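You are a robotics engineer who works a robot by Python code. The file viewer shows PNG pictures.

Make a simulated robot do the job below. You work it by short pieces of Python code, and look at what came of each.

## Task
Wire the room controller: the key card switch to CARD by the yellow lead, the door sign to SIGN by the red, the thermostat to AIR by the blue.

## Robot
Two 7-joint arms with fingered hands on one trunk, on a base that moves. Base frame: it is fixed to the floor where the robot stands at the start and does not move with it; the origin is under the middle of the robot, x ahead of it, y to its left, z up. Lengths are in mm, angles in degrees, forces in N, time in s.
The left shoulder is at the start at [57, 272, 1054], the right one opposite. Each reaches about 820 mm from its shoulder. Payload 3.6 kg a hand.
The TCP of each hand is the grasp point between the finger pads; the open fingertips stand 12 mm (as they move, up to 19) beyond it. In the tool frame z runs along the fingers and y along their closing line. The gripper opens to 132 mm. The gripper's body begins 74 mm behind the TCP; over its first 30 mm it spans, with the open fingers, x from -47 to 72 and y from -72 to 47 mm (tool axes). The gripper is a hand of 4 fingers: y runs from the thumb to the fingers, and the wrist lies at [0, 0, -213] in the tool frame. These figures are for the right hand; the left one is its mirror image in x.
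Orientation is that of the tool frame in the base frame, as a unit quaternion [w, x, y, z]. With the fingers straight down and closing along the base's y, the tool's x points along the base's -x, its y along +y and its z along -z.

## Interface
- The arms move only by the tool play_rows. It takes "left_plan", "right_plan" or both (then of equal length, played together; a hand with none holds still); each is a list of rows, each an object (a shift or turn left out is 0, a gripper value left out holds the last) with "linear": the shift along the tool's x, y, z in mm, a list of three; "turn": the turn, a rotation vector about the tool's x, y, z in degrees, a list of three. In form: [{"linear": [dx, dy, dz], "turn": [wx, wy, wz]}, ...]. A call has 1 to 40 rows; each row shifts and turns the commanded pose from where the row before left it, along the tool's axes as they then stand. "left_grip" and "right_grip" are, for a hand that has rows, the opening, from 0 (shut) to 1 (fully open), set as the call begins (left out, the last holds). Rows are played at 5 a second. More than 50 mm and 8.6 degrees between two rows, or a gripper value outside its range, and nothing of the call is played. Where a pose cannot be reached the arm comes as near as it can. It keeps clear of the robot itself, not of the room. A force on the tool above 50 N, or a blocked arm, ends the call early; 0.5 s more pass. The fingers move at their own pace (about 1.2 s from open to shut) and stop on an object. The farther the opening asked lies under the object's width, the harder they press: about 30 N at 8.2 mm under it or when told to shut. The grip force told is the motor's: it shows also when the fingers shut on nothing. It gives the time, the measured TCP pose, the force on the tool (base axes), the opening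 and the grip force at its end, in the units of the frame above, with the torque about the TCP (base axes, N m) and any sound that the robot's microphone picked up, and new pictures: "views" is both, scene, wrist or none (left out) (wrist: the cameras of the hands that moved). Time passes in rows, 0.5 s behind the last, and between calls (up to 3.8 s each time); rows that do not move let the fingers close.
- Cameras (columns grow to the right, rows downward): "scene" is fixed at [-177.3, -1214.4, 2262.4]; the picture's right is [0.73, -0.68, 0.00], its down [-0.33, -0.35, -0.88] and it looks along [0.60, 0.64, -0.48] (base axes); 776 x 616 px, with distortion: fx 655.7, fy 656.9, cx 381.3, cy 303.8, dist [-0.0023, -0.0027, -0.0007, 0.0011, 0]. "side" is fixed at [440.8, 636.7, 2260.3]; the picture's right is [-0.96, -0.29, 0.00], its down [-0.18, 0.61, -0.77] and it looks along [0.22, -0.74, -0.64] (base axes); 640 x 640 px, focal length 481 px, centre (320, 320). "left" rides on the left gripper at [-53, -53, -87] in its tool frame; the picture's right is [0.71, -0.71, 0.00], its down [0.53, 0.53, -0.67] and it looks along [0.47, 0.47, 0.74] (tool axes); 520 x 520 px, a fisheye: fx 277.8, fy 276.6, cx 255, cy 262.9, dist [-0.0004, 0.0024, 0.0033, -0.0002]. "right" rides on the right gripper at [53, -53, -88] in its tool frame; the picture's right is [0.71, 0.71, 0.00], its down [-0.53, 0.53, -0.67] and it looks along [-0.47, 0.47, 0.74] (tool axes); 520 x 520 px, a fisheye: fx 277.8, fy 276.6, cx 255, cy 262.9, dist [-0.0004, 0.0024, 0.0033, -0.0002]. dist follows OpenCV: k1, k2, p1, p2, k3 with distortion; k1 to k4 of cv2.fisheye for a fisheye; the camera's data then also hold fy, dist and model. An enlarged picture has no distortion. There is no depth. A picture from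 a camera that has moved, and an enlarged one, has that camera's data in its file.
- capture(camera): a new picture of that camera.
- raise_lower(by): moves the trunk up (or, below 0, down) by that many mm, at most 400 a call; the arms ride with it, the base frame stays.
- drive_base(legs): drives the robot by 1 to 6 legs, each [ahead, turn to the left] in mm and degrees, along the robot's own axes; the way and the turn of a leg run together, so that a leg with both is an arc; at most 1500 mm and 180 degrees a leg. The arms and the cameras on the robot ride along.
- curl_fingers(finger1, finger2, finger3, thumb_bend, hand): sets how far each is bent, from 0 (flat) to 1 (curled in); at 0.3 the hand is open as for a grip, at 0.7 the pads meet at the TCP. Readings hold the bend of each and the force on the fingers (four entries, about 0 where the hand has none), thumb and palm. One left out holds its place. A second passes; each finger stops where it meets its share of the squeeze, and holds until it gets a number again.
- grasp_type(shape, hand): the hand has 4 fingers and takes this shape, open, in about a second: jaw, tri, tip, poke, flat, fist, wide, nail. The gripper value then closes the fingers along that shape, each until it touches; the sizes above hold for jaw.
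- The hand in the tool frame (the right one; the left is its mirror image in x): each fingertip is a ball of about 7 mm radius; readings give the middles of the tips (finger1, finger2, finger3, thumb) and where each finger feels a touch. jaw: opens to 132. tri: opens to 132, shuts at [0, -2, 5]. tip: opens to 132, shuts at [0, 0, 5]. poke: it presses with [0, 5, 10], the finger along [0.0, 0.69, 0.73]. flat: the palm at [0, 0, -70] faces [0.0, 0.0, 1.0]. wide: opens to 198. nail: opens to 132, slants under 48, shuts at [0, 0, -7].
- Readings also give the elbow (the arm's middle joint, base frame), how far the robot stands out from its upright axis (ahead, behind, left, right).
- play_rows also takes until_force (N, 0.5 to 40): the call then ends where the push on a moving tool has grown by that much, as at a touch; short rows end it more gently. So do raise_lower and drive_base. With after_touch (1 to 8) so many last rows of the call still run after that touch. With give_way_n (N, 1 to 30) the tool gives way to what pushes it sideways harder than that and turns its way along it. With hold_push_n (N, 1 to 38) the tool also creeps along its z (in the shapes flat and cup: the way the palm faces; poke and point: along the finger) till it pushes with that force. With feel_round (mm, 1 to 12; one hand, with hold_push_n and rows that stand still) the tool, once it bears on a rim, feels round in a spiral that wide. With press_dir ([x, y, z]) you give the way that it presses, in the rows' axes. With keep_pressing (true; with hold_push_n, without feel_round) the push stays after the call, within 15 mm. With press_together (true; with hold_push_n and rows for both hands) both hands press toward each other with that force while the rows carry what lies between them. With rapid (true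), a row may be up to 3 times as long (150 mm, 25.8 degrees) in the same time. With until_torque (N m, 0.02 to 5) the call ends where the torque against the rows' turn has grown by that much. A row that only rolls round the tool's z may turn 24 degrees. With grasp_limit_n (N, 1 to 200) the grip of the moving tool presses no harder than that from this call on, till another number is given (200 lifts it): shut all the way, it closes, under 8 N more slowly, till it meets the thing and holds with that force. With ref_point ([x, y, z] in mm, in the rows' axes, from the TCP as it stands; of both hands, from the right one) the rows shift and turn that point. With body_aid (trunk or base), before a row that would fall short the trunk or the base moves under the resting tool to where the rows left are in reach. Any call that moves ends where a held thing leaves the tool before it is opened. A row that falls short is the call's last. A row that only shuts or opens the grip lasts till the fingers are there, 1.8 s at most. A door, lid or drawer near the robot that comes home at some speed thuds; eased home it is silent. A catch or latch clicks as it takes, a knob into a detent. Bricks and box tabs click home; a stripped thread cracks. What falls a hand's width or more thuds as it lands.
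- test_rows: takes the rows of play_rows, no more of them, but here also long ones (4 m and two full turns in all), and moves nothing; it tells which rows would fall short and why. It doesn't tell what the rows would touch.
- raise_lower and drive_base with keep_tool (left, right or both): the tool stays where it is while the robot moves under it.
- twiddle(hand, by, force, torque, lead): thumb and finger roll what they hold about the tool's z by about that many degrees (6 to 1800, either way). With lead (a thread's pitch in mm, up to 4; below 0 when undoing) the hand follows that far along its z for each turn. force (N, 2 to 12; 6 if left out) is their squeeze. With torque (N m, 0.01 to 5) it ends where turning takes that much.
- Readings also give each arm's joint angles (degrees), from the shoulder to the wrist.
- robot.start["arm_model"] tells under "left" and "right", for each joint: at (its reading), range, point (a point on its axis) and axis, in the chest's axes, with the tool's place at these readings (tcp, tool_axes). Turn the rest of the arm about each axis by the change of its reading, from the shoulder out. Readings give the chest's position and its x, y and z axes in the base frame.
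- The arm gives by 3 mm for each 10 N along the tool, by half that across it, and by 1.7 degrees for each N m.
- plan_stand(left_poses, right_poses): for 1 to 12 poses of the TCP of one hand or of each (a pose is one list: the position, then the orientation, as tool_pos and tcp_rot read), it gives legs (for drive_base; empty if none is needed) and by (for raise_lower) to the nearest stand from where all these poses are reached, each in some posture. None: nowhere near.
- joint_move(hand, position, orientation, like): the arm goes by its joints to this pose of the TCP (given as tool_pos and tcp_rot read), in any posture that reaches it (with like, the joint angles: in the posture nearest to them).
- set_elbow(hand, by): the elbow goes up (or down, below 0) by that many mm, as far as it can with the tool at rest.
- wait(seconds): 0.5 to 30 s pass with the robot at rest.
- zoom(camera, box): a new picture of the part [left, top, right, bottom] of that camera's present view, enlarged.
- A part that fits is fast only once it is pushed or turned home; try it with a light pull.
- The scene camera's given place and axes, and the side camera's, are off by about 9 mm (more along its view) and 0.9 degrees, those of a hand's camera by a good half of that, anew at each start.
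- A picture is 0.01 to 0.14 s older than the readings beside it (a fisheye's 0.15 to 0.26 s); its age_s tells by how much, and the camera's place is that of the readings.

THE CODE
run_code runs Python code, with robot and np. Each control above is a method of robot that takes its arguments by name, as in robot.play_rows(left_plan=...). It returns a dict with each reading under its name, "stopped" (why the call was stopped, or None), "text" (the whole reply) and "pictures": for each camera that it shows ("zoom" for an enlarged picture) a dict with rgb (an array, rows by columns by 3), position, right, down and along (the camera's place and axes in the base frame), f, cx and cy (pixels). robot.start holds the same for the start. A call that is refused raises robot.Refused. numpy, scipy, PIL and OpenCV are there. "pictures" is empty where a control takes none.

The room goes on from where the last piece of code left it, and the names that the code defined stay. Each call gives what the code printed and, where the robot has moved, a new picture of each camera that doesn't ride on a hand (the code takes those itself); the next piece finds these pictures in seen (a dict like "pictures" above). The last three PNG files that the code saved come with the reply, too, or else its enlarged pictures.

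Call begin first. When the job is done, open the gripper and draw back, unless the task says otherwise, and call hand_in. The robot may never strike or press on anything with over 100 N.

Request:
begin()

```text
The code runs in /workdir/runs/start0.
time_s: 0.0
left_tool_pos: [470.7, 199.5, 1186.9]
left_tcp_rot: [0.001, 0.0, 1.0, -0.001]
left_ft_force: [-0.2, -0.4, 0.2]
left_ft_torque: [-0.01, 0.02, 0.02]
left_gripper_width: 132.2
left_grip_force: 0.0
left_shape: jaw
left_bend: [0.3, 0.3, 0.3, 0.3]
left_finger forces: [0.0, 0.1, 0.0, 0.0, 0.1, 0.1]
left_fingertips: [[-72.7, 0.5, 4.3], [0.3, 73.0, 5.3], [73.1, -0.2, 4.6], [-0.4, -72.8, 4.6]]
left_joint angles: [134.6, 51.7, -87.4, 62.0, -54.7, 115.2, -45.5]
left_elbow: [270.9, 359.3, 1263.8]
right_tool_pos: [540.9, -261.0, 1177.4]
right_tcp_rot: [0.0, -0.001, 1.0, 0.0]
right_ft_force: [-0.9, 0.1, 0.4]
right_ft_torque: [0.02, -0.01, 0.0]
right_gripper_width: 132.1
right_grip_force: 0.1
right_shape: jaw
right_bend: [0.3, 0.3, 0.3, 0.3]
right_finger forces: [0.1, 0.1, 0.0, 0.0, 0.0, 0.1]
right_fingertips: [[72.4, -0.1, 5.9], [1.0, 71.5, 5.5], [-71.4, 0.5, 5.6], [0.1, -73.5, 4.4]]
right_joint angles: [133.5, 43.7, -104.2, 35.4, -54.0, 115.2, 109.5]
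right_elbow: [294.3, -322.6, 1253.3]
trunk travel left (down, up): [-301.0, 375.0]
robot x, y, heading: [-0.9, 0.5, -0.0]
stands out: [622.0, 251.0, 433.0, 396.0]
chest position: [20.6, -1.0, 1022.4]
chest axes: [[0.9954, -0.0001, -0.096], [0.0001, 1.0, 0.0], [0.096, 0.0, 0.9954]]
at 0 s; pictures: scene, side
```

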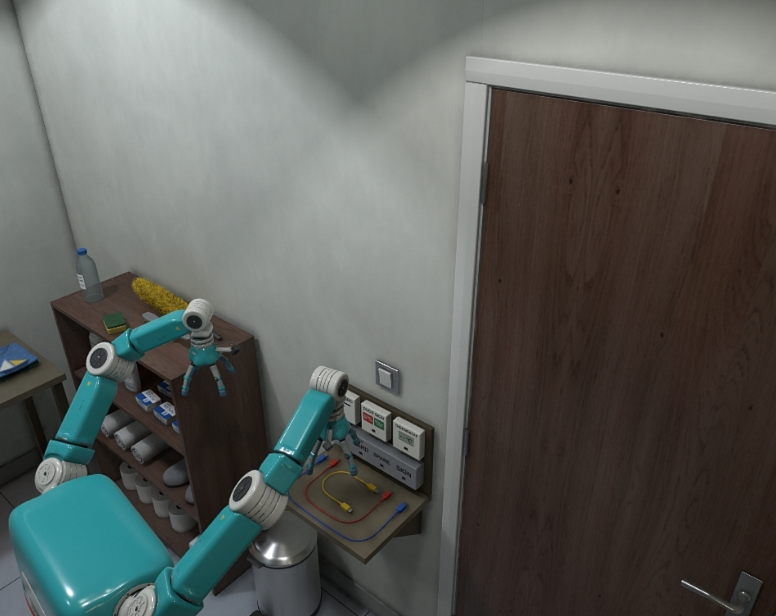

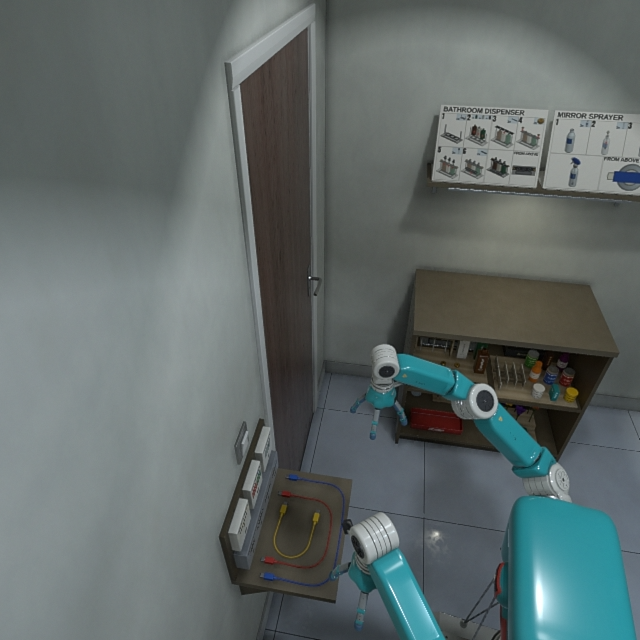

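```python
from PIL import Image
import cv2, json
def save(p,name):
    Image.fromarray(p['rgb']).save(name)
r=robot.zoom(camera='scene',box=[280,380,450,560]); save(r['pictures']['zoom'],'a.png'); z1=r['pictures']['zoom']
r=robot.zoom(camera='side',box=[205,420,375,610]); save(r['pictures']['zoom'],'b.png'); z2=r['pictures']['zoom']
print({k:v for k,v in z1.items() if k!='rgb'}, z1['rgb'].shape)
print({k:v for k,v in z2.items() if k!='rgb'}, z2['rgb'].shape)
print(robot.start.keys())
print(robot.start['arm_model'])
```

```text
{'position': array([ -177.3, -1214.4,  2262.4]), 'right': array([ 0.7316, -0.6817,  0.    ]), 'down': array([-0.3299, -0.3541, -0.8751]), 'along': array([ 0.5966,  0.6402, -0.484 ]), 'f': 2241.5, 'cx': 444.0, 'cy': -260.2, 'age_s': 0.119} (616, 776, 3)
{'position': array([ 440.8,  636.7, 2260.3]), 'right': array([-0.9582, -0.2863,  0.    ]), 'down': array([-0.1835,  0.6141, -0.7676]), 'along': array([ 0.2197, -0.7355, -0.6409]), 'f': 1620.4, 'cx': 421.1, 'cy': -336.8, 'age_s': 0.11} (640, 640, 3)
dict_keys(['stopped', 'text', 'time_s', 'left_tool_pos', 'left_tcp_rot', 'left_ft_force', 'left_ft_torque', 'left_gripper_width', 'left_grip_force', 'left_shape', 'left_bend', 'left_finger forces', 'left_fingertips', 'left_joint angles', 'left_elbow', 'right_tool_pos', 'right_tcp_rot', 'right_ft_force', 'right_ft_torque', 'right_gripper_width', 'right_grip_force', 'right_shape', 'right_bend', 'right_finger forces', 'right_fingertips', 'right_joint angles', 'right_elbow', 'trunk travel left (down, up)', 'robot x, y, heading', 'stands out', 'chest position', 'chest axes', 'pictures', 'arm_model'])
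{'left': {'at': [134.63, 51.67, -87.36, 61.98, -54.69, 115.23, -45.51], 'range': [[-66.0, 170.0], [-23.0, 147.0], [-147.0, 147.0], [2.0, 144.0], [-164.0, 164.0], [-115.0, 115.0], [-172.0, 172.0]], 'point': [[18.8, 214.6, 1.4], [33.1, 272.5, 34.1], [87.9, 307.1, 101.6], [226.6, 361.2, 264.0], [292.1, 324.9, 325.2], [410.0, 201.0, 420.6], [415.3, 200.9, 365.8]], 'axis': [[0.0003, -0.9553, -0.2955], [-0.7033, -0.2103, 0.6791], [-0.5858, -0.3698, -0.7212], [0.721, 0.1685, -0.6721], [-0.6019, 0.6329, -0.487], [0.6969, 0.7141, 0.0667], [-0.0962, 0.001, 0.9954]], 'slides': [False, False, False, False, False, False, False], 'tcp': [430.5, 200.8, 208.7], 'tool_axes': [[-0.9954, -0.0009, -0.0962], [-0.0008, 1.0, -0.001], [0.0962, -0.001, -0.9954]]}, 'right': {'at': [133.55, 43.66, -104.16, 35.36, -53.98, 115.24, 109.51], 'range': [[-66.0, 170.0], [-23.0, 147.0], [-147.0, 147.0], [2.0, 144.0], [-164.0, 164.0], [-115.0, 115.0], [-172.0, 172.0]], 'point': [[18.8, -214.6, 1.4], [33.3, -272.6, 33.9], [94.0, -295.4, 101.4], [249.6, -323.4, 254.9], [323.5, -320.2, 317.2], [481.6, -261.1, 416.4], [486.9, -261.1, 361.7]], 'axis': [[-0.0003, -0.9553, 0.2955], [0.6897, -0.2142, -0.6917], [0.648, -0.2436, 0.7216], [-0.5897, 0.4391, 0.6778], [0.8074, 0.3018, 0.507], [-0.3321, 0.9427, -0.0322], [0.0968, 0.0001, -0.9953]], 'slides': [False, False, False, False, False, False, False], 'tcp': [502.2, -261.1, 204.5], 'tool_axes': [[-0.9953, 0.0004, -0.0968], [0.0004, 1.0, 0.0002], [0.0968, 0.0001, -0.9953]]}}
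at 0 s; pictures: a.png, b.png
```

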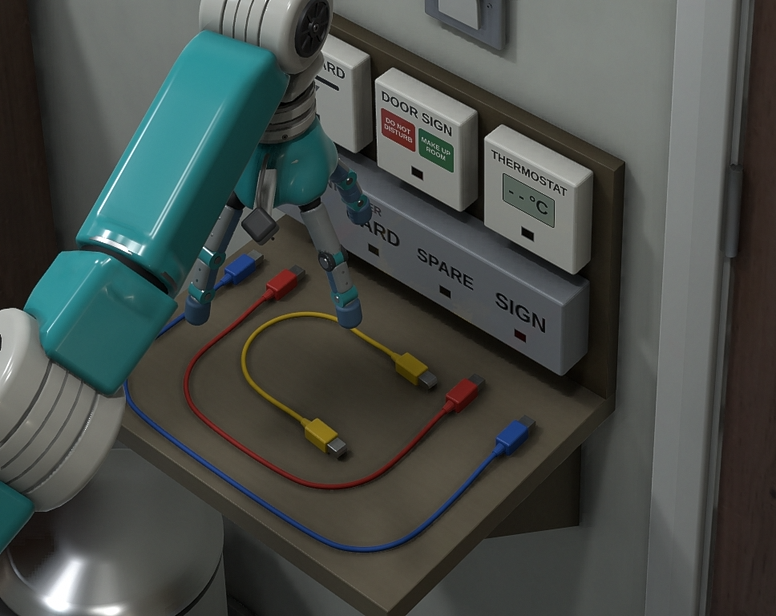

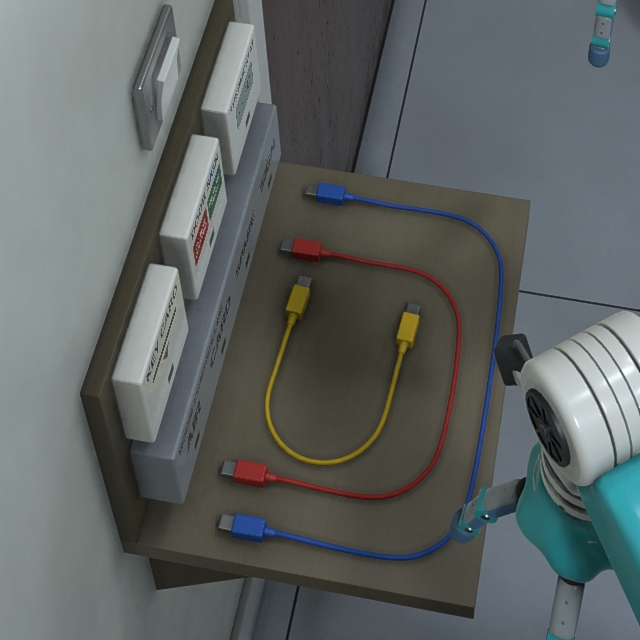

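```python
def ray(p,u,v):
    fx=p['f']; fy=p.get('fy',fx)
    if p.get('model','')=='fisheye' or ('dist' in p and len(p['dist'])==4):
        K=np.array([[fx,0,p['cx']],[0,fy,p['cy']],[0,0,1]])
        x,y=cv2.fisheye.undistortPoints(np.array([[[u,v]]],float),K,np.array(p['dist'],float))[0,0]
    elif 'dist' in p:
        K=np.array([[fx,0,p['cx']],[0,fy,p['cy']],[0,0,1]])
        x,y=cv2.undistortPoints(np.array([[[u,v]]],float),K,np.array(p['dist'],float))[0,0]
    else:
        x=(u-p['cx'])/fx; y=(v-p['cy'])/fy
    d=np.array(p['right'])*x+np.array(p['down'])*y+np.array(p['along'])
    return np.array(p['position'],float), d/np.linalg.norm(d)
def tri(obs):
    A=np.zeros((3,3));b=np.zeros(3);rs=[]
    for p,u,v in obs:
        o,d=ray(p,u,v);M=np.eye(3)-np.outer(d,d);A+=M;b+=M@o;rs.append((o,M))
    X=np.linalg.solve(A,b)
    return X,[round(float(np.linalg.norm(M@(X-o))),1) for o,M in rs]
np.set_printoptions(precision=1,suppress=True)
for n,a,b in [('blueR',(513,435),(331,193)),('redR',(461,396),(307,249)),('yel1',(410,368),(298,300)),('yel2',(320,435),(408,326)),('redL',(283,283),(251,473)),('blueL',(240,268),(249,527)),('corner',(391,612),(529,200)),('SIGN',(520,336),(270,178)),('therm',(528,233),(249,128))]:
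    print(n,*tri([(z1,*a),(z2,*b)]))
for c in ['left','right']:
    r=robot.capture(camera=c); p=r['pictures'][c]; save(p,c+'.png'); print({k:v for k,v in p.items() if k!='rgb'})
```

```text
blueR [ 807.  -224.4  795.5] [17.0, 17.0]
redR [ 808.5 -159.2  793.4] [15.5, 15.5]
yel1 [ 797.7 -104.8  795.4] [15.0, 15.0]
yel2 [ 688.4 -109.7  795.1] [14.6, 14.6]
redL [783.7  59.1 793.9] [16.3, 16.3]
blueL [767.9 102.7 794. ] [15.4, 15.4]
corner [ 613.8 -281.5  782.7] [17.1, 17.1]
SIGN [ 853.6 -187.5  854.7] [14.8, 14.8]
therm [ 867.1 -176.9  953.3] [18.7, 18.7]
{'position': array([ 525.3,  147. , 1274.5]), 'right': array([-0.7, -0.7,  0. ]), 'down': array([-0.5,  0.5,  0.7]), 'along': array([-0.5,  0.5, -0.7]), 'f': 277.8, 'cx': 255.0, 'cy': 262.9, 'fy': 276.6, 'dist': array([-0.,  0.,  0., -0.]), 'model': 'fisheye', 'age_s': 0.168}
{'position': array([ 487.9, -314.4, 1264.2]), 'right': array([-0.7,  0.7, -0. ]), 'down': array([0.5, 0.5, 0.7]), 'along': array([ 0.5,  0.5, -0.7]), 'f': 277.8, 'cx': 255.0, 'cy': 262.9, 'fy': 276.6, 'dist': array([-0.,  0.,  0., -0.]), 'model': 'fisheye', 'age_s': 0.203}
at 0 s; pictures: left.png, right.png
```

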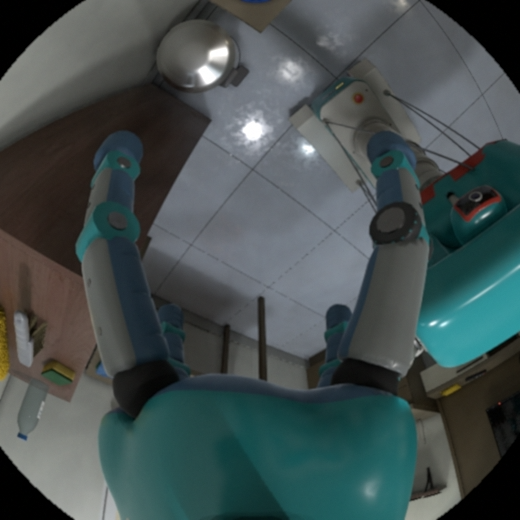

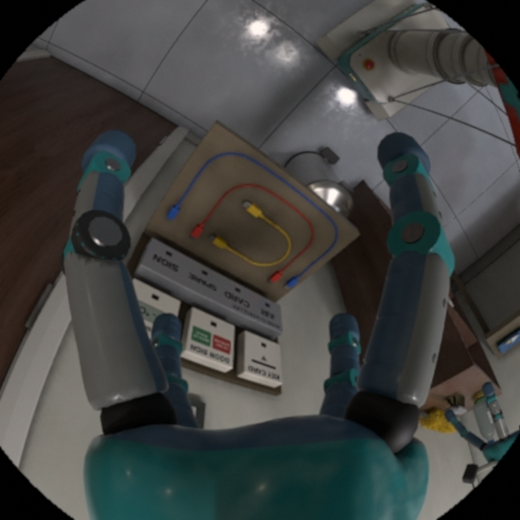

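```python
np.set_printoptions(precision=3,suppress=True)
r=robot.zoom(camera='right',box=[125,180,345,400]); save(r['pictures']['zoom'],'a.png'); z3=r['pictures']['zoom']
print({k:v for k,v in z3.items() if k!='rgb'})
r=robot.zoom(camera='scene',box=[335,440,435,520]); save(r['pictures']['zoom'],'b.png')
r=robot.zoom(camera='side',box=[255,465,335,545]); save(r['pictures']['zoom'],'c.png')
```

```text
{'position': array([ 487.9, -314.4, 1264.2]), 'right': array([-0.706,  0.708, -0.001]), 'down': array([0.527, 0.526, 0.668]), 'along': array([ 0.473,  0.471, -0.745]), 'f': 562.5, 'cx': 312.9, 'cy': 188.2, 'age_s': 0.203}
at 0 s; pictures: a.png, b.png, c.png
```

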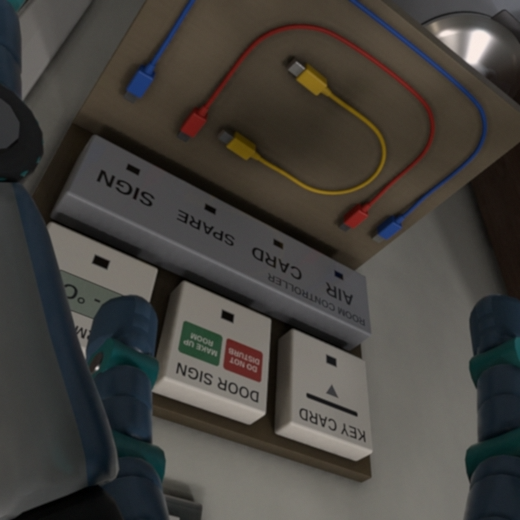

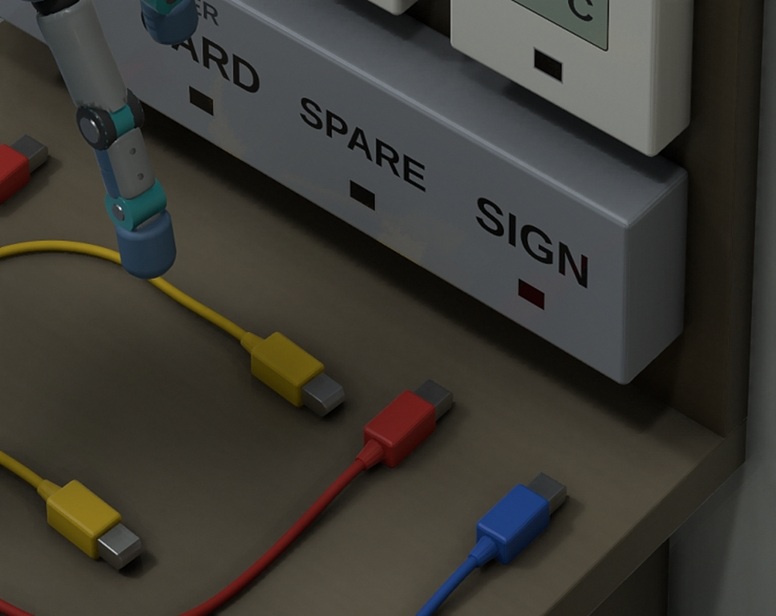

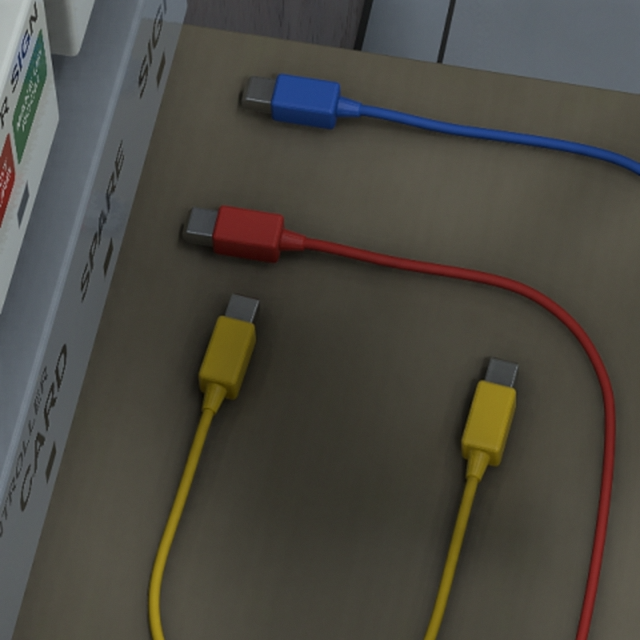

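```python
def show(r,h):
    print(h,'pos',r[h+'_tool_pos'],'w',r[h+'_gripper_width'],'bend',r[h+'_bend'],'tips',r[h+'_fingertips'],'stop',r['stopped'])
ims=[]
def look():
    a=robot.zoom(camera='scene',box=[155,310,265,420])['pictures']['zoom']['rgb']
    b=robot.capture(camera='left')['pictures']['left']['rgb']
    ims.append(np.vstack([cv2.resize(a[:,80:696],(400,400)),cv2.resize(b,(400,400))]))
Z={'linear':[0,0,0],'turn':[0,0,0]}
for sh in ['tip','nail','tri','poke','fist']:
    r=robot.grasp_type(shape=sh,hand='left'); print(sh); show(r,'left')
    if sh in('tip','nail','tri'):
        r=robot.play_rows(left_plan=[Z]*6,left_grip=0.15); show(r,'left')
    look()
print(r['text'])
Image.fromarray(np.hstack(ims)).save('a.png')
```

```text
tip
left pos [470.4, 199.4, 1186.4] w 132.2 bend [0.08, 0.3, 0.08, 0.22] tips [[-93.6, -0.5, -8.2], [0.3, 73.0, 5.3], [94.6, -0.3, -7.3], [-0.4, -72.8, 4.6]] stop None
left pos [470.3, 200.8, 1190.1] w 18.6 bend [0.06, 0.64, 0.06, 0.64] tips [[-96.6, -0.1, -8.8], [-0.5, 16.7, 5.0], [96.6, 0.0, -8.8], [0.0, -17.4, 5.5]] stop None
nail
left pos [470.2, 200.7, 1190.4] w 125.1 bend [0.06, 0.31, 0.06, 0.32] tips [[-96.6, -0.1, -8.8], [0.6, 70.6, 6.3], [96.6, 0.0, -8.8], [0.3, -71.8, 5.7]] stop None
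left pos [470.2, 200.7, 1190.4] w 20.4 bend [0.06, 0.7, 0.06, 0.57] tips [[-95.1, -0.7, -7.4], [0.0, 17.0, -7.4], [94.9, 0.1, -8.0], [-0.3, -16.3, -6.5]] stop None
tri
left pos [470.2, 200.7, 1190.4] w 127.5 bend [0.29, 0.31, 0.29, 0.32] tips [[-74.8, 0.7, 5.2], [-0.1, 70.6, 5.6], [73.8, -0.1, 5.4], [0.1, -70.0, 6.7]] stop None
left pos [470.2, 200.7, 1190.4] w 18.9 bend [0.64, 0.64, 0.64, 0.64] tips [[-15.8, 0.2, 5.1], [0.2, 17.5, 5.3], [15.6, 0.2, 4.7], [0.7, -15.9, 5.3]] stop None
poke
left pos [470.2, 200.7, 1190.4] w 0.0 bend [0.76, 0.76, 0.76, 0.89] tips [[-17.3, 0.0, -23.6], [-0.4, 18.4, -24.2], [18.2, 0.8, -24.1], [-0.1, 4.2, 4.5]] stop None
fist
left pos [470.2, 200.7, 1190.4] w 0.0 bend [0.75, 0.72, 0.75, 0.8] tips [[-3.2, 0.0, -3.2], [-0.4, 7.4, 0.4], [4.5, 0.4, -2.1], [-0.8, 7.4, -13.1]] stop None
time_s: 17.4
left_tool_pos: [470.2, 200.7, 1190.4]
left_tcp_rot: [0.0, -0.001, 1.0, -0.001]
left_ft_force: [-0.7, 0.4, 0.4]
left_ft_torque: [0.0, 0.01, -0.02]
left_gripper_width: 0.0
left_grip_force: 0.0
left_shape: fist
left_bend: [0.75, 0.72, 0.75, 0.8]
left_finger forces: [0.1, 0.1, 0.0, 0.1, 0.0, 0.0]
left_fingertips: [[-3.2, 0.0, -3.2], [-0.4, 7.4, 0.4], [4.5, 0.4, -2.1], [-0.8, 7.4, -13.1]]
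left_joint angles: [134.8, 51.6, -87.3, 61.7, -54.6, 115.5, -45.5]
left_elbow: [273.1, 361.2, 1264.2]
right_tool_pos: [540.6, -261.1, 1177.8]
right_tcp_rot: [-0.001, -0.001, 1.0, 0.0]
right_ft_force: [0.2, 0.6, 0.7]
right_ft_torque: [0.04, -0.01, 0.01]
right_gripper_width: 132.1
right_grip_force: 0.0
right_shape: jaw
right_bend: [0.3, 0.3, 0.3, 0.3]
right_finger forces: [0.1, 0.0, 0.1, 0.0, 0.0, 0.0]
right_fingertips: [[72.4, -0.1, 5.9], [1.0, 71.5, 5.5], [-71.4, 0.5, 5.6], [0.1, -73.5, 4.4]]
right_joint angles: [133.6, 43.6, -104.2, 35.2, -54.0, 115.4, 109.5]
right_elbow: [294.3, -322.6, 1253.3]
trunk travel left (down, up): [-301.0, 375.0]
robot x, y, heading: [-0.9, 0.5, -0.0]
stands out: [622.0, 251.0, 433.0, 396.0]
chest position: [20.6, -1.0, 1022.4]
chest axes: [[0.9954, 0.0, -0.096], [0.0, 1.0, 0.0], [0.096, 0.0, 0.9954]]
at 17 s; pictures: scene, side, a.png
```

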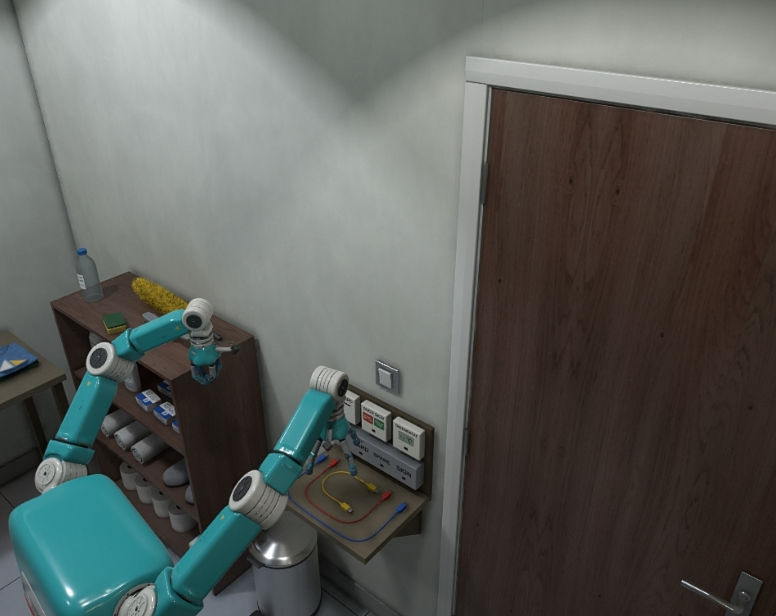

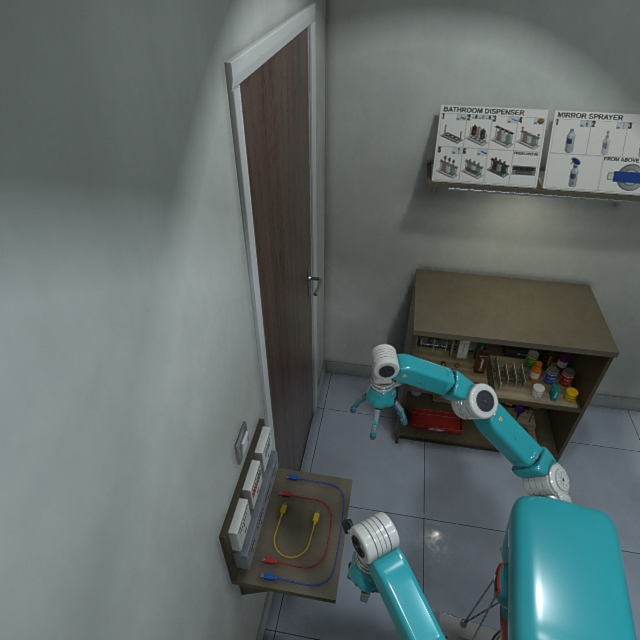

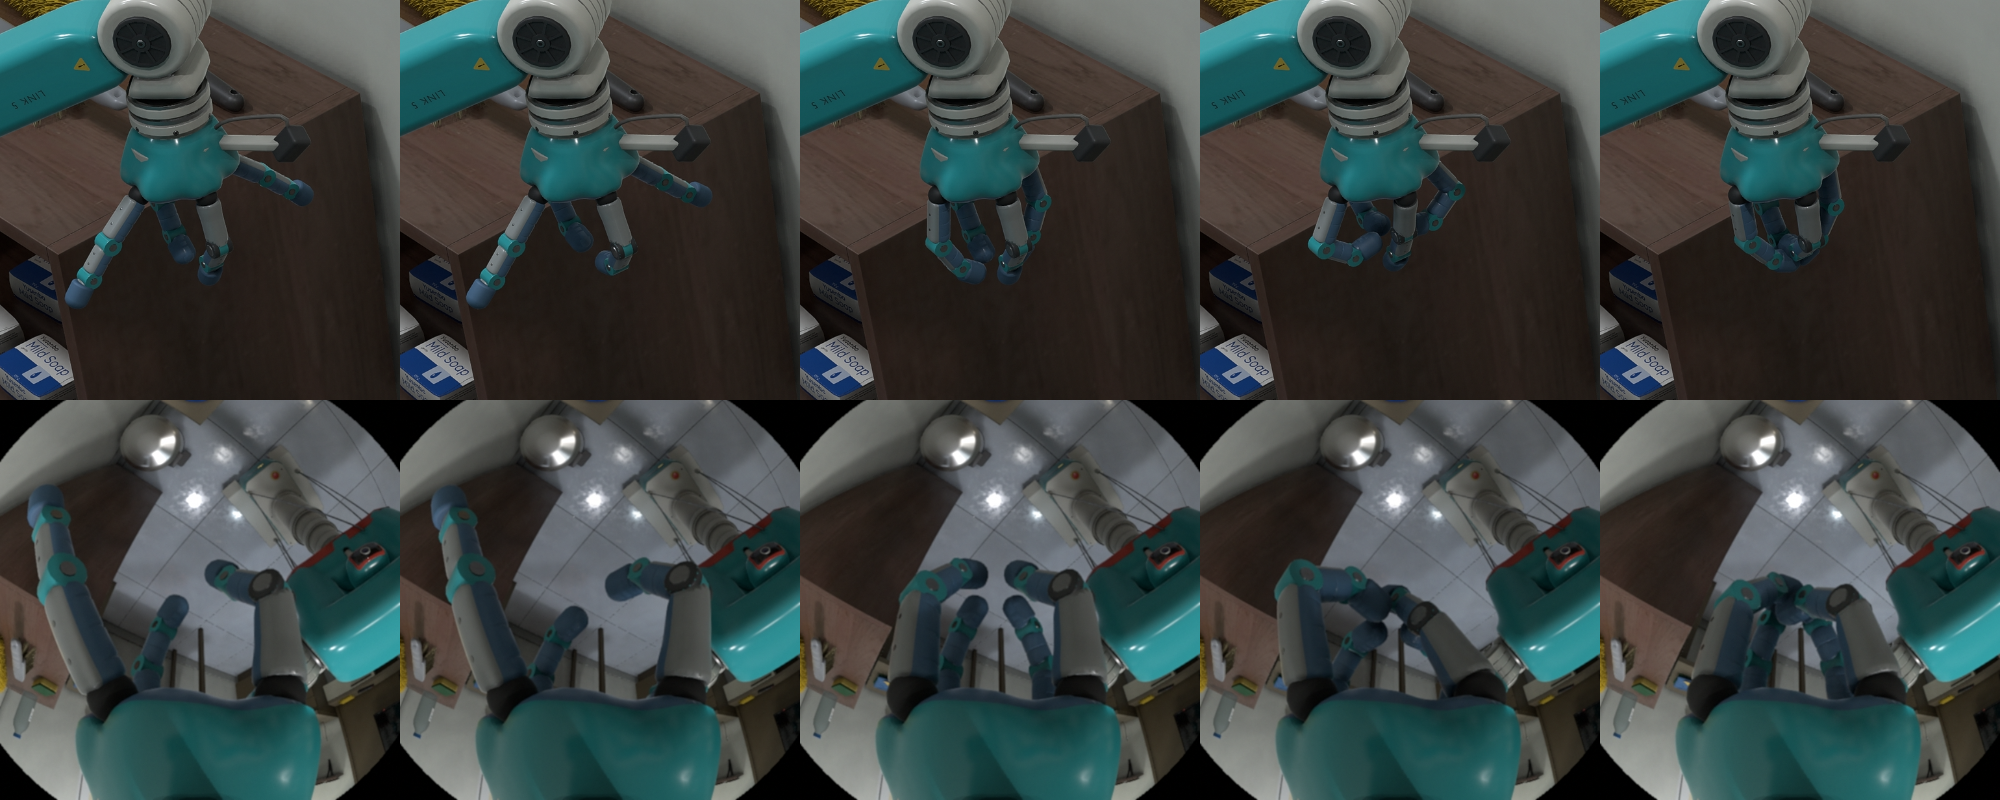

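```python
ims=[]
r=robot.grasp_type(shape='tip',hand='left')
r=robot.play_rows(left_plan=[Z]*3,left_grip=0.3); show(r,'left')
for b in [0.5,0.65,0.75,0.85,1.0]:
    r=robot.curl_fingers(finger1=b,finger3=b,hand='left'); print(b); show(r,'left'); print(r['left_finger forces']); look()
Image.fromarray(np.hstack(ims)).save('a.png')
```

```text
left pos [470.2, 200.7, 1190.4] w 39.6 bend [0.07, 0.58, 0.05, 0.58] tips [[-93.9, 0.3, -6.7], [0.1, 26.7, 5.0], [96.2, -0.3, -8.7], [-0.1, -27.2, 4.9]] stop None
0.5
left pos [470.2, 200.7, 1190.4] w 62.2 bend [0.28, 0.58, 0.42, 0.58] tips [[-72.1, 0.2, 6.9], [0.1, 26.7, 5.0], [53.5, 0.1, 9.3], [-0.1, -27.2, 4.9]] stop None
[0.0, 0.0, 0.0, 0.0, 0.0, 0.0]
0.65
left pos [470.2, 200.7, 1190.4] w 32.6 bend [0.48, 0.58, 0.65, 0.58] tips [[-38.4, 0.2, 14.0], [0.1, 26.7, 5.0], [16.0, 0.0, 5.9], [-0.1, -27.2, 4.9]] stop None
[0.0, 0.0, 0.0, 0.0, 0.0, 0.0]
0.75
left pos [470.2, 200.7, 1190.4] w 12.5 bend [0.7, 0.58, 0.74, 0.58] tips [[-6.9, 0.4, 3.4], [0.1, 26.7, 5.0], [0.0, -0.5, 0.5], [-0.1, -27.2, 4.9]] stop None
[0.0, 0.0, 0.0, 0.0, 0.1, 0.0]
0.85
left pos [470.2, 200.7, 1190.4] w 12.4 bend [0.71, 0.58, 0.75, 0.58] tips [[-6.2, -0.1, 3.3], [0.1, 26.7, 5.0], [1.1, 0.6, -1.4], [-0.1, -27.2, 4.9]] stop None
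[0.0, 0.1, 0.1, 0.0, 0.0, 0.0]
1.0
left pos [470.2, 200.7, 1190.4] w 12.4 bend [0.71, 0.58, 0.75, 0.58] tips [[-6.2, -0.1, 3.3], [0.1, 26.7, 5.0], [1.1, 0.6, -1.4], [-0.1, -27.2, 4.9]] stop None
[0.0, 0.0, 0.0, 0.0, 0.0, 0.0]
at 27 s; pictures: scene, side, a.png
```

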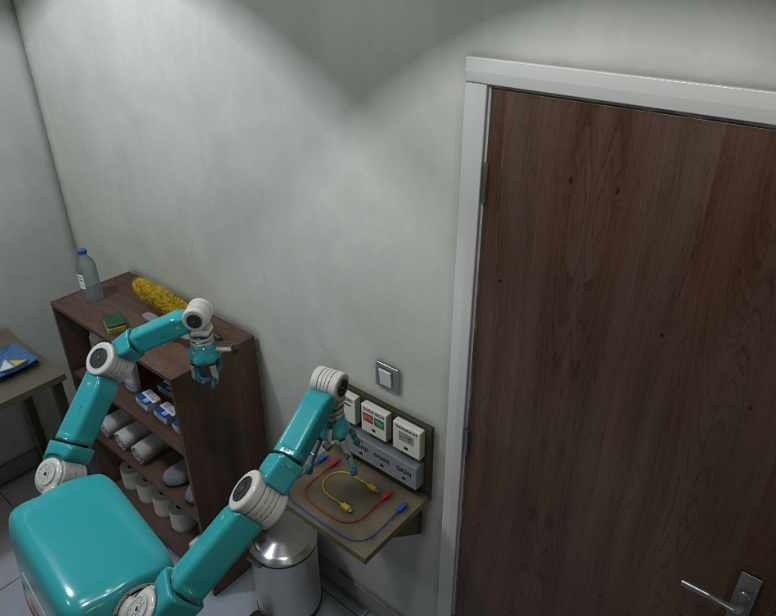

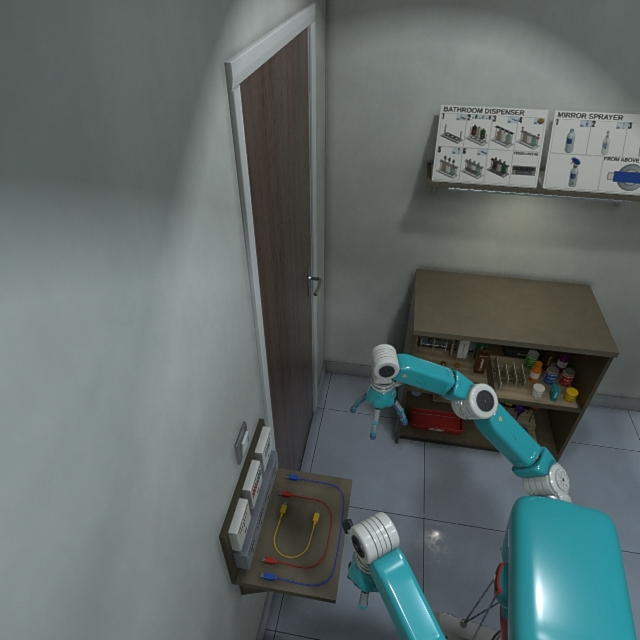

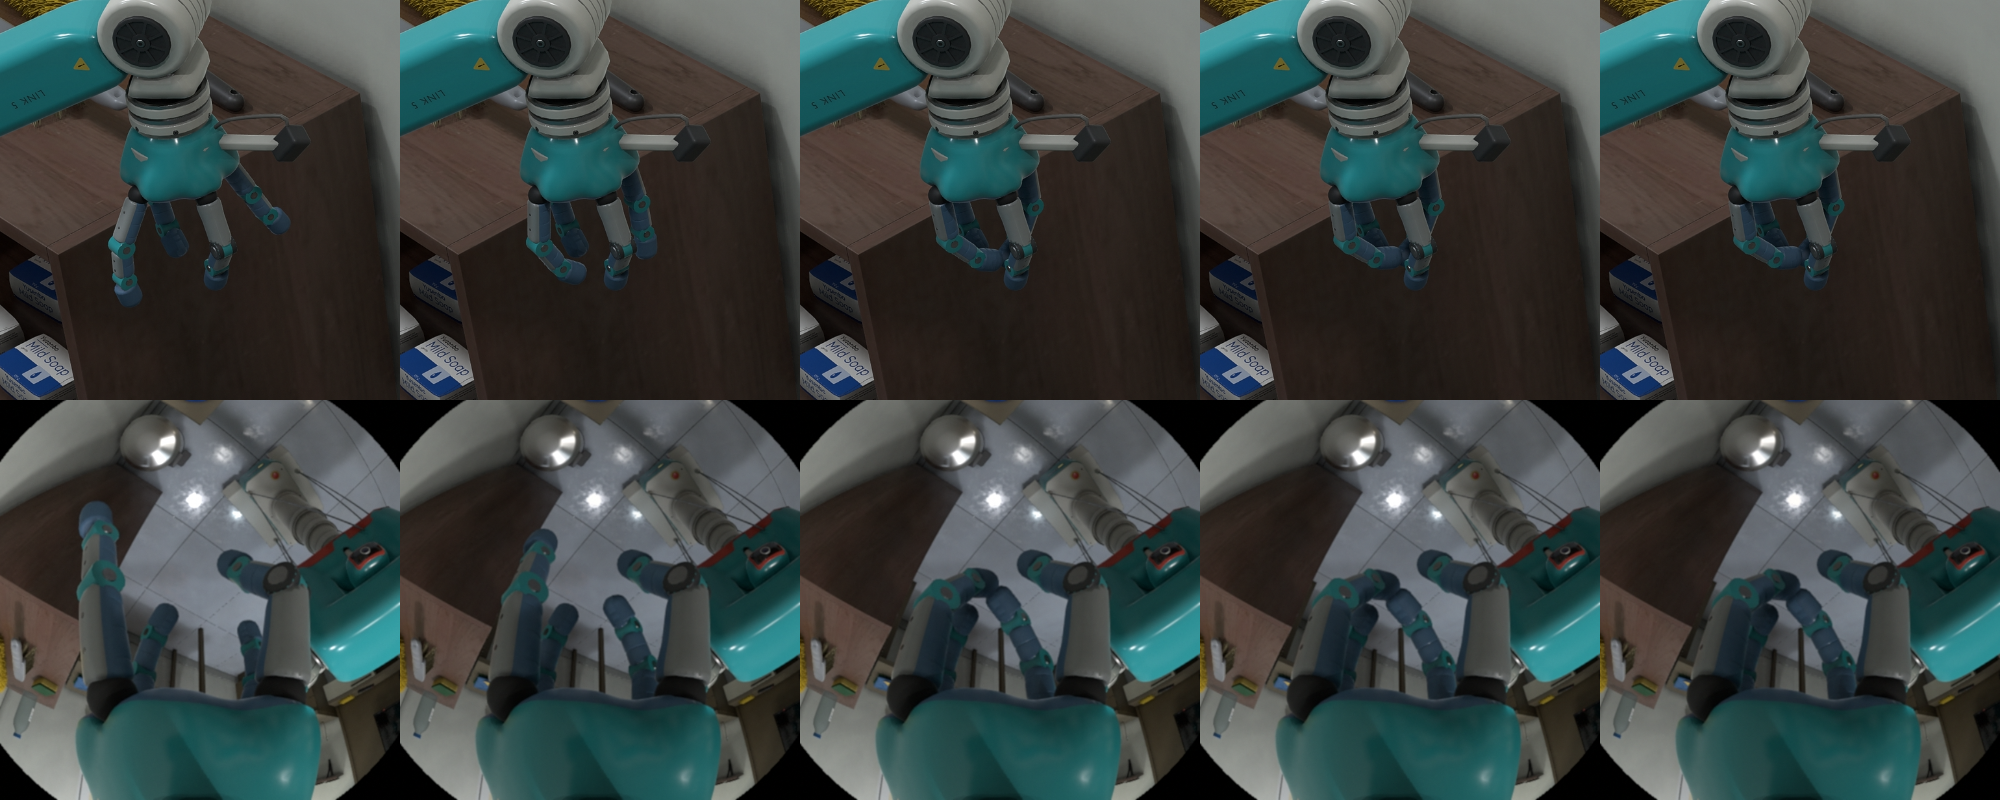

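```python
ims=[]
r=robot.curl_fingers(finger1=0.3,hand='left'); show(r,'left')
r=robot.wait(seconds=1.5); show(r,'left')
r=robot.curl_fingers(finger3=1.0,hand='left'); r=robot.wait(seconds=1.5);show(r,'left'); look()
r=robot.curl_fingers(finger1=0.8,hand='left'); r=robot.wait(seconds=2);show(r,'left'); look()
r=robot.curl_fingers(finger1=1.0,hand='left'); r=robot.wait(seconds=1.5);show(r,'left'); look()
r=robot.curl_fingers(finger2=0.64,thumb_bend=0.64,hand='left'); r=robot.wait(seconds=1);show(r,'left'); look()
print(r['text'])
Image.fromarray(np.hstack(ims)).save('a.png')
```

```text
left pos [470.2, 200.7, 1190.4] w 52.1 bend [0.36, 0.58, 0.96, 0.58] tips [[-61.4, 0.4, 9.0], [0.1, 26.7, 5.0], [-16.6, 0.1, -30.9], [-0.5, -26.9, 5.7]] stop None
left pos [470.2, 200.7, 1190.4] w 62.6 bend [0.3, 0.58, 1.0, 0.58] tips [[-72.8, 0.6, 4.6], [0.1, 26.7, 5.0], [-17.2, -0.1, -39.2], [-0.5, -26.9, 5.7]] stop None
left pos [470.2, 200.7, 1190.4] w 62.6 bend [0.3, 0.58, 1.0, 0.58] tips [[-72.8, 0.6, 4.6], [0.1, 26.7, 5.0], [-17.2, -0.1, -39.2], [-0.5, -26.9, 5.7]] stop None
left pos [470.2, 200.7, 1190.4] w 14.9 bend [0.8, 0.58, 1.0, 0.58] tips [[5.5, 0.5, -7.4], [0.1, 26.7, 5.0], [-17.2, -0.1, -39.2], [0.0, -25.8, 5.8]] stop None
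left pos [470.2, 200.7, 1190.4] w 25.6 bend [0.89, 0.58, 1.0, 0.38] tips [[12.2, 0.3, -23.3], [0.1, 26.7, 5.0], [-16.5, 0.5, -41.7], [0.5, -26.6, 5.2]] stop None
left pos [470.2, 200.7, 1190.4] w 18.6 bend [0.89, 0.64, 1.0, 0.65] tips [[12.2, 0.3, -23.3], [-0.6, 16.9, 4.7], [-16.5, 0.5, -41.7], [-0.3, -14.9, 5.0]] stop None
time_s: 39.8
left_tool_pos: [470.2, 200.7, 1190.4]
left_tcp_rot: [0.0, 0.0, 1.0, -0.001]
left_ft_force: [0.6, 0.0, -0.4]
left_mean force: [-0.27, -0.14, -0.24]
left_ft_torque: [-0.01, -0.02, -0.05]
left_gripper_width: 18.6
left_grip_force: 0.0
left_shape: fingers
left_bend: [0.89, 0.64, 1.0, 0.65]
left_finger forces: [0.0, 0.1, 0.0, 0.0, 0.1, 0.1]
left_fingertips: [[12.2, 0.3, -23.3], [-0.6, 16.9, 4.7], [-16.5, 0.5, -41.7], [-0.3, -14.9, 5.0]]
left_joint angles: [134.8, 51.6, -87.3, 61.7, -54.6, 115.5, -45.5]
left_elbow: [273.1, 361.2, 1264.2]
right_tool_pos: [540.6, -261.1, 1177.8]
right_tcp_rot: [-0.001, -0.001, 1.0, 0.0]
right_ft_force: [-0.1, 0.9, 0.5]
right_mean force: [-0.11, -0.08, 0.03]
right_ft_torque: [-0.03, -0.01, -0.01]
right_gripper_width: 132.1
right_grip_force: 0.0
right_shape: jaw
right_bend: [0.3, 0.3, 0.3, 0.3]
right_finger forces: [0.0, 0.1, 0.0, 0.0, 0.0, 0.1]
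right_fingertips: [[72.4, -0.1, 5.9], [1.0, 71.5, 5.5], [-71.4, 0.5, 5.6], [0.1, -73.5, 4.4]]
right_joint angles: [133.6, 43.6, -104.2, 35.2, -54.0, 115.4, 109.5]
right_elbow: [294.3, -322.6, 1253.3]
trunk travel left (down, up): [-301.0, 375.0]
robot x, y, heading: [-0.9, 0.5, -0.0]
stands out: [622.0, 251.0, 433.0, 396.0]
chest position: [20.6, -1.0, 1022.4]
chest axes: [[0.9954, -0.0001, -0.096], [0.0001, 1.0, 0.0], [0.096, 0.0, 0.9954]]
at 40 s; pictures: scene, side, a.png
```

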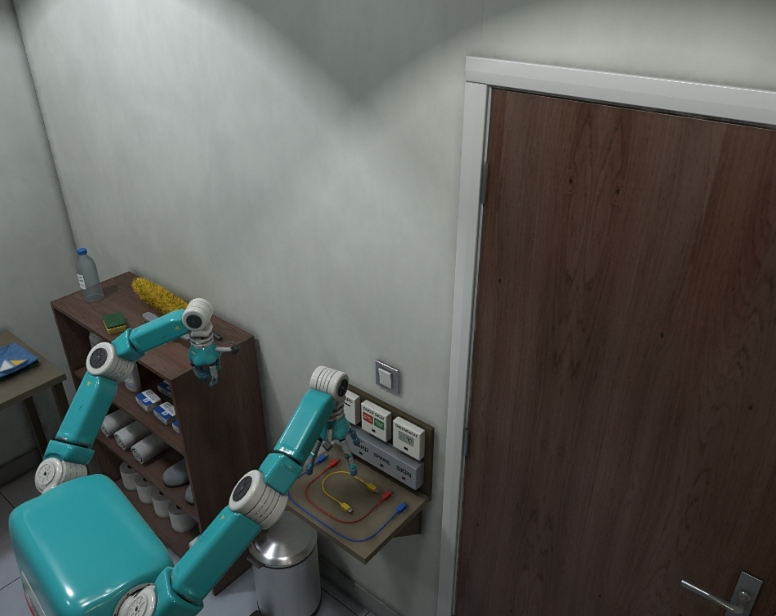

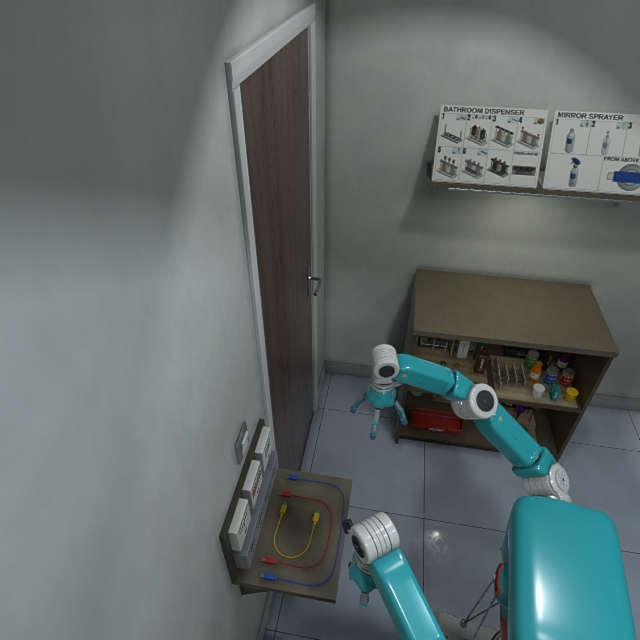

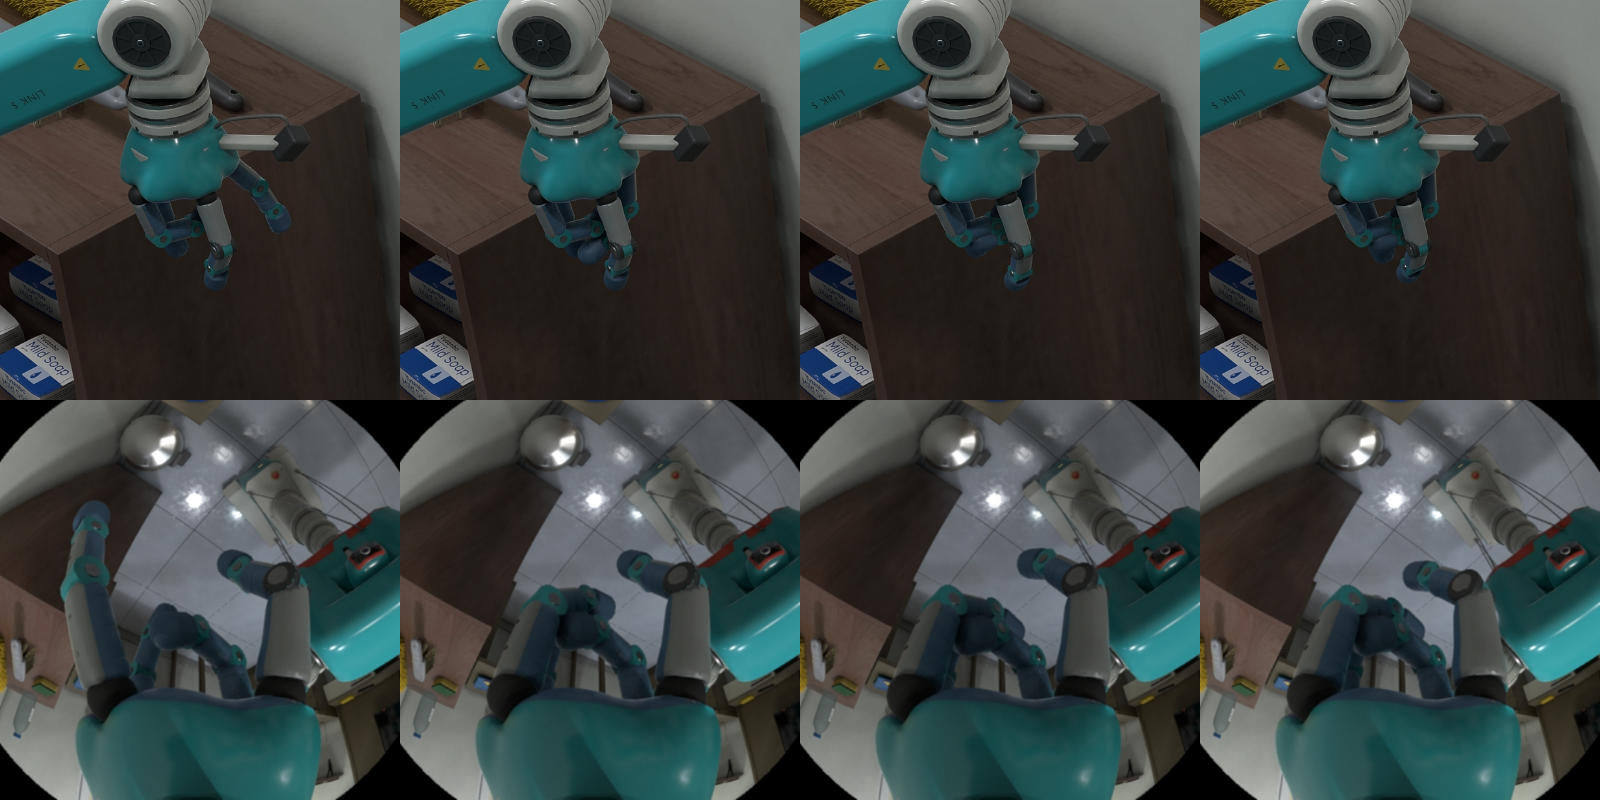

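```python
from scipy.spatial.transform import Rotation as Rot
def q2R(q): return Rot.from_quat([q[1],q[2],q[3],q[0]]).as_matrix()
def R2q(R):
    q=Rot.from_matrix(R).as_quat(); return [float(q[3]),float(q[0]),float(q[1]),float(q[2])]
last=r
def pose(h,r=None):
    r=r or last
    return np.array(r[h+'_tool_pos'],float), q2R(r[h+'_tcp_rot'])
def mkrows(p0,R0,p1,R1,step=25,astep=6,nmin=1):
    rv=Rot.from_matrix(R0.T@R1).as_rotvec()
    n=int(max(nmin,np.ceil(np.linalg.norm(p1-p0)/step),np.ceil(np.degrees(np.linalg.norm(rv))/astep)))
    rows=[];R=R0.copy();dR=Rot.from_rotvec(rv/n).as_matrix()
    for i in range(n):
        rows.append({'linear':[float(x) for x in R.T@(p1-p0)/n],'turn':[float(x) for x in np.degrees(rv/n)]}); R=R@dR
    return rows
def st(h,r=None):
    r=r or last
    print(h,'pos',r[h+'_tool_pos'],'F',r.get(h+'_mean force',r[h+'_ft_force']),'w',r[h+'_gripper_width'],'ff',r[h+'_finger forces'],'stop',r['stopped'], 't',r['time_s'])
def move(h,p1,R1=None,step=25,astep=6,pad=0,quiet=False,**kw):
    global last
    p0,R0=pose(h); p1=np.array(p1,float)
    if R1 is None: R1=R0
    rows=mkrows(p0,R0,p1,R1,step,astep)+[Z]*pad
    for i in range(0,len(rows),40):
        last=robot.play_rows(**{h+'_plan':rows[i:i+40]},**kw)
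        if last['stopped']: break
    p,R=pose(h)
    if not quiet:
        st(h); print('   err',p-p1,'ang %.1f'%np.degrees(Rot.from_matrix(R.T@R1).magnitude()))
    return last
def test(h,p1,R1):
    p0,R0=pose(h)
    return robot.test_rows(**{h+'_plan':mkrows(p0,R0,np.array(p1,float),R1,40,8)})['text']
def Rz(a): return Rot.from_euler('z',a,degrees=True).as_matrix()
def Ry(a): return Rot.from_euler('y',a,degrees=True).as_matrix()
def Rx(a): return Rot.from_euler('x',a,degrees=True).as_matrix()
Rdown=np.diag([-1.,1,-1])
def ori(yaw,tilt,roll=0): return Rz(yaw)@Ry(-tilt)@Rdown@Rz(roll)
print(ori(0,45))
r=robot.capture(camera='right'); print(r['text'], r.keys())
print(test('right',[620,-200,1050],ori(0,0)))
print(test('right',[620,-150,1000],ori(0,20)))
print(robot.plan_stand(left_poses=[[850,-190,850]+R2q(ori(0,45)),[860,30,950]+R2q(ori(0,45)),[800,-230,790]+R2q(ori(0,45))])['text'])
print(robot.plan_stand(right_poses=[[850,-190,850]+R2q(ori(0,45)),[860,30,950]+R2q(ori(0,45)),[770,100,790]+R2q(ori(0,45))])['text'])
S=seen['scene']
def onz(p,u,v,z):
    o,d=ray(p,u,v); return o+d*(z-o[2])/d[2]
L0=robot.capture(camera='left')['pictures']['left']; R0_=r['pictures']['right']
print('bin top',tri([(L0,199,56),(S,283,541)]))
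print('shelf corner', onz(R0_,216,121,790),onz(R0_,360,232,790),onz(R0_,278,300,790),onz(R0_,144,233,790))
print('base front', onz(R0_,345,66,150),onz(R0_,318,45,50),onz(R0_,385,120,50))
```

```text
[[-0.707  0.     0.707]
 [ 0.     1.     0.   ]
 [-0.707  0.    -0.707]]
taken dict_keys(['stopped', 'text', 'taken', 'pictures'])
every row is in reach
right fingertips at the last pose, as now bent (base frame): [[548.0, -200.0, 1046.0], [621.0, -128.0, 1046.0], [692.0, -200.0, 1046.0], [620.0, -273.0, 1046.0]]
every row is in reach
right fingertips at the last pose, as now bent (base frame): [[555.0, -150.0, 971.0], [623.0, -78.0, 996.0], [690.0, -150.0, 1021.0], [622.0, -223.0, 996.0]]
legs: [[0.0, -45.0], [318.2, 0.0], [0.0, 45.0]]
by: 0.0
legs: [[0.0, 18.4], [237.2, 0.0], [0.0, -18.4]]
by: 0.0
bin top (array([674.108, 244.581, 370.587]), [17.9, 17.9])
shelf corner [ 606.998 -287.994  790.   ] [561.551  83.979 790.   ] [838.813 121.496 790.   ] [ 898.493 -250.545  790.   ]
base front [244.643 -76.974 150.   ] [ 251.648 -195.423   50.   ] [224.184 254.151  50.   ]
at 40 s; pictures: scene, side
```

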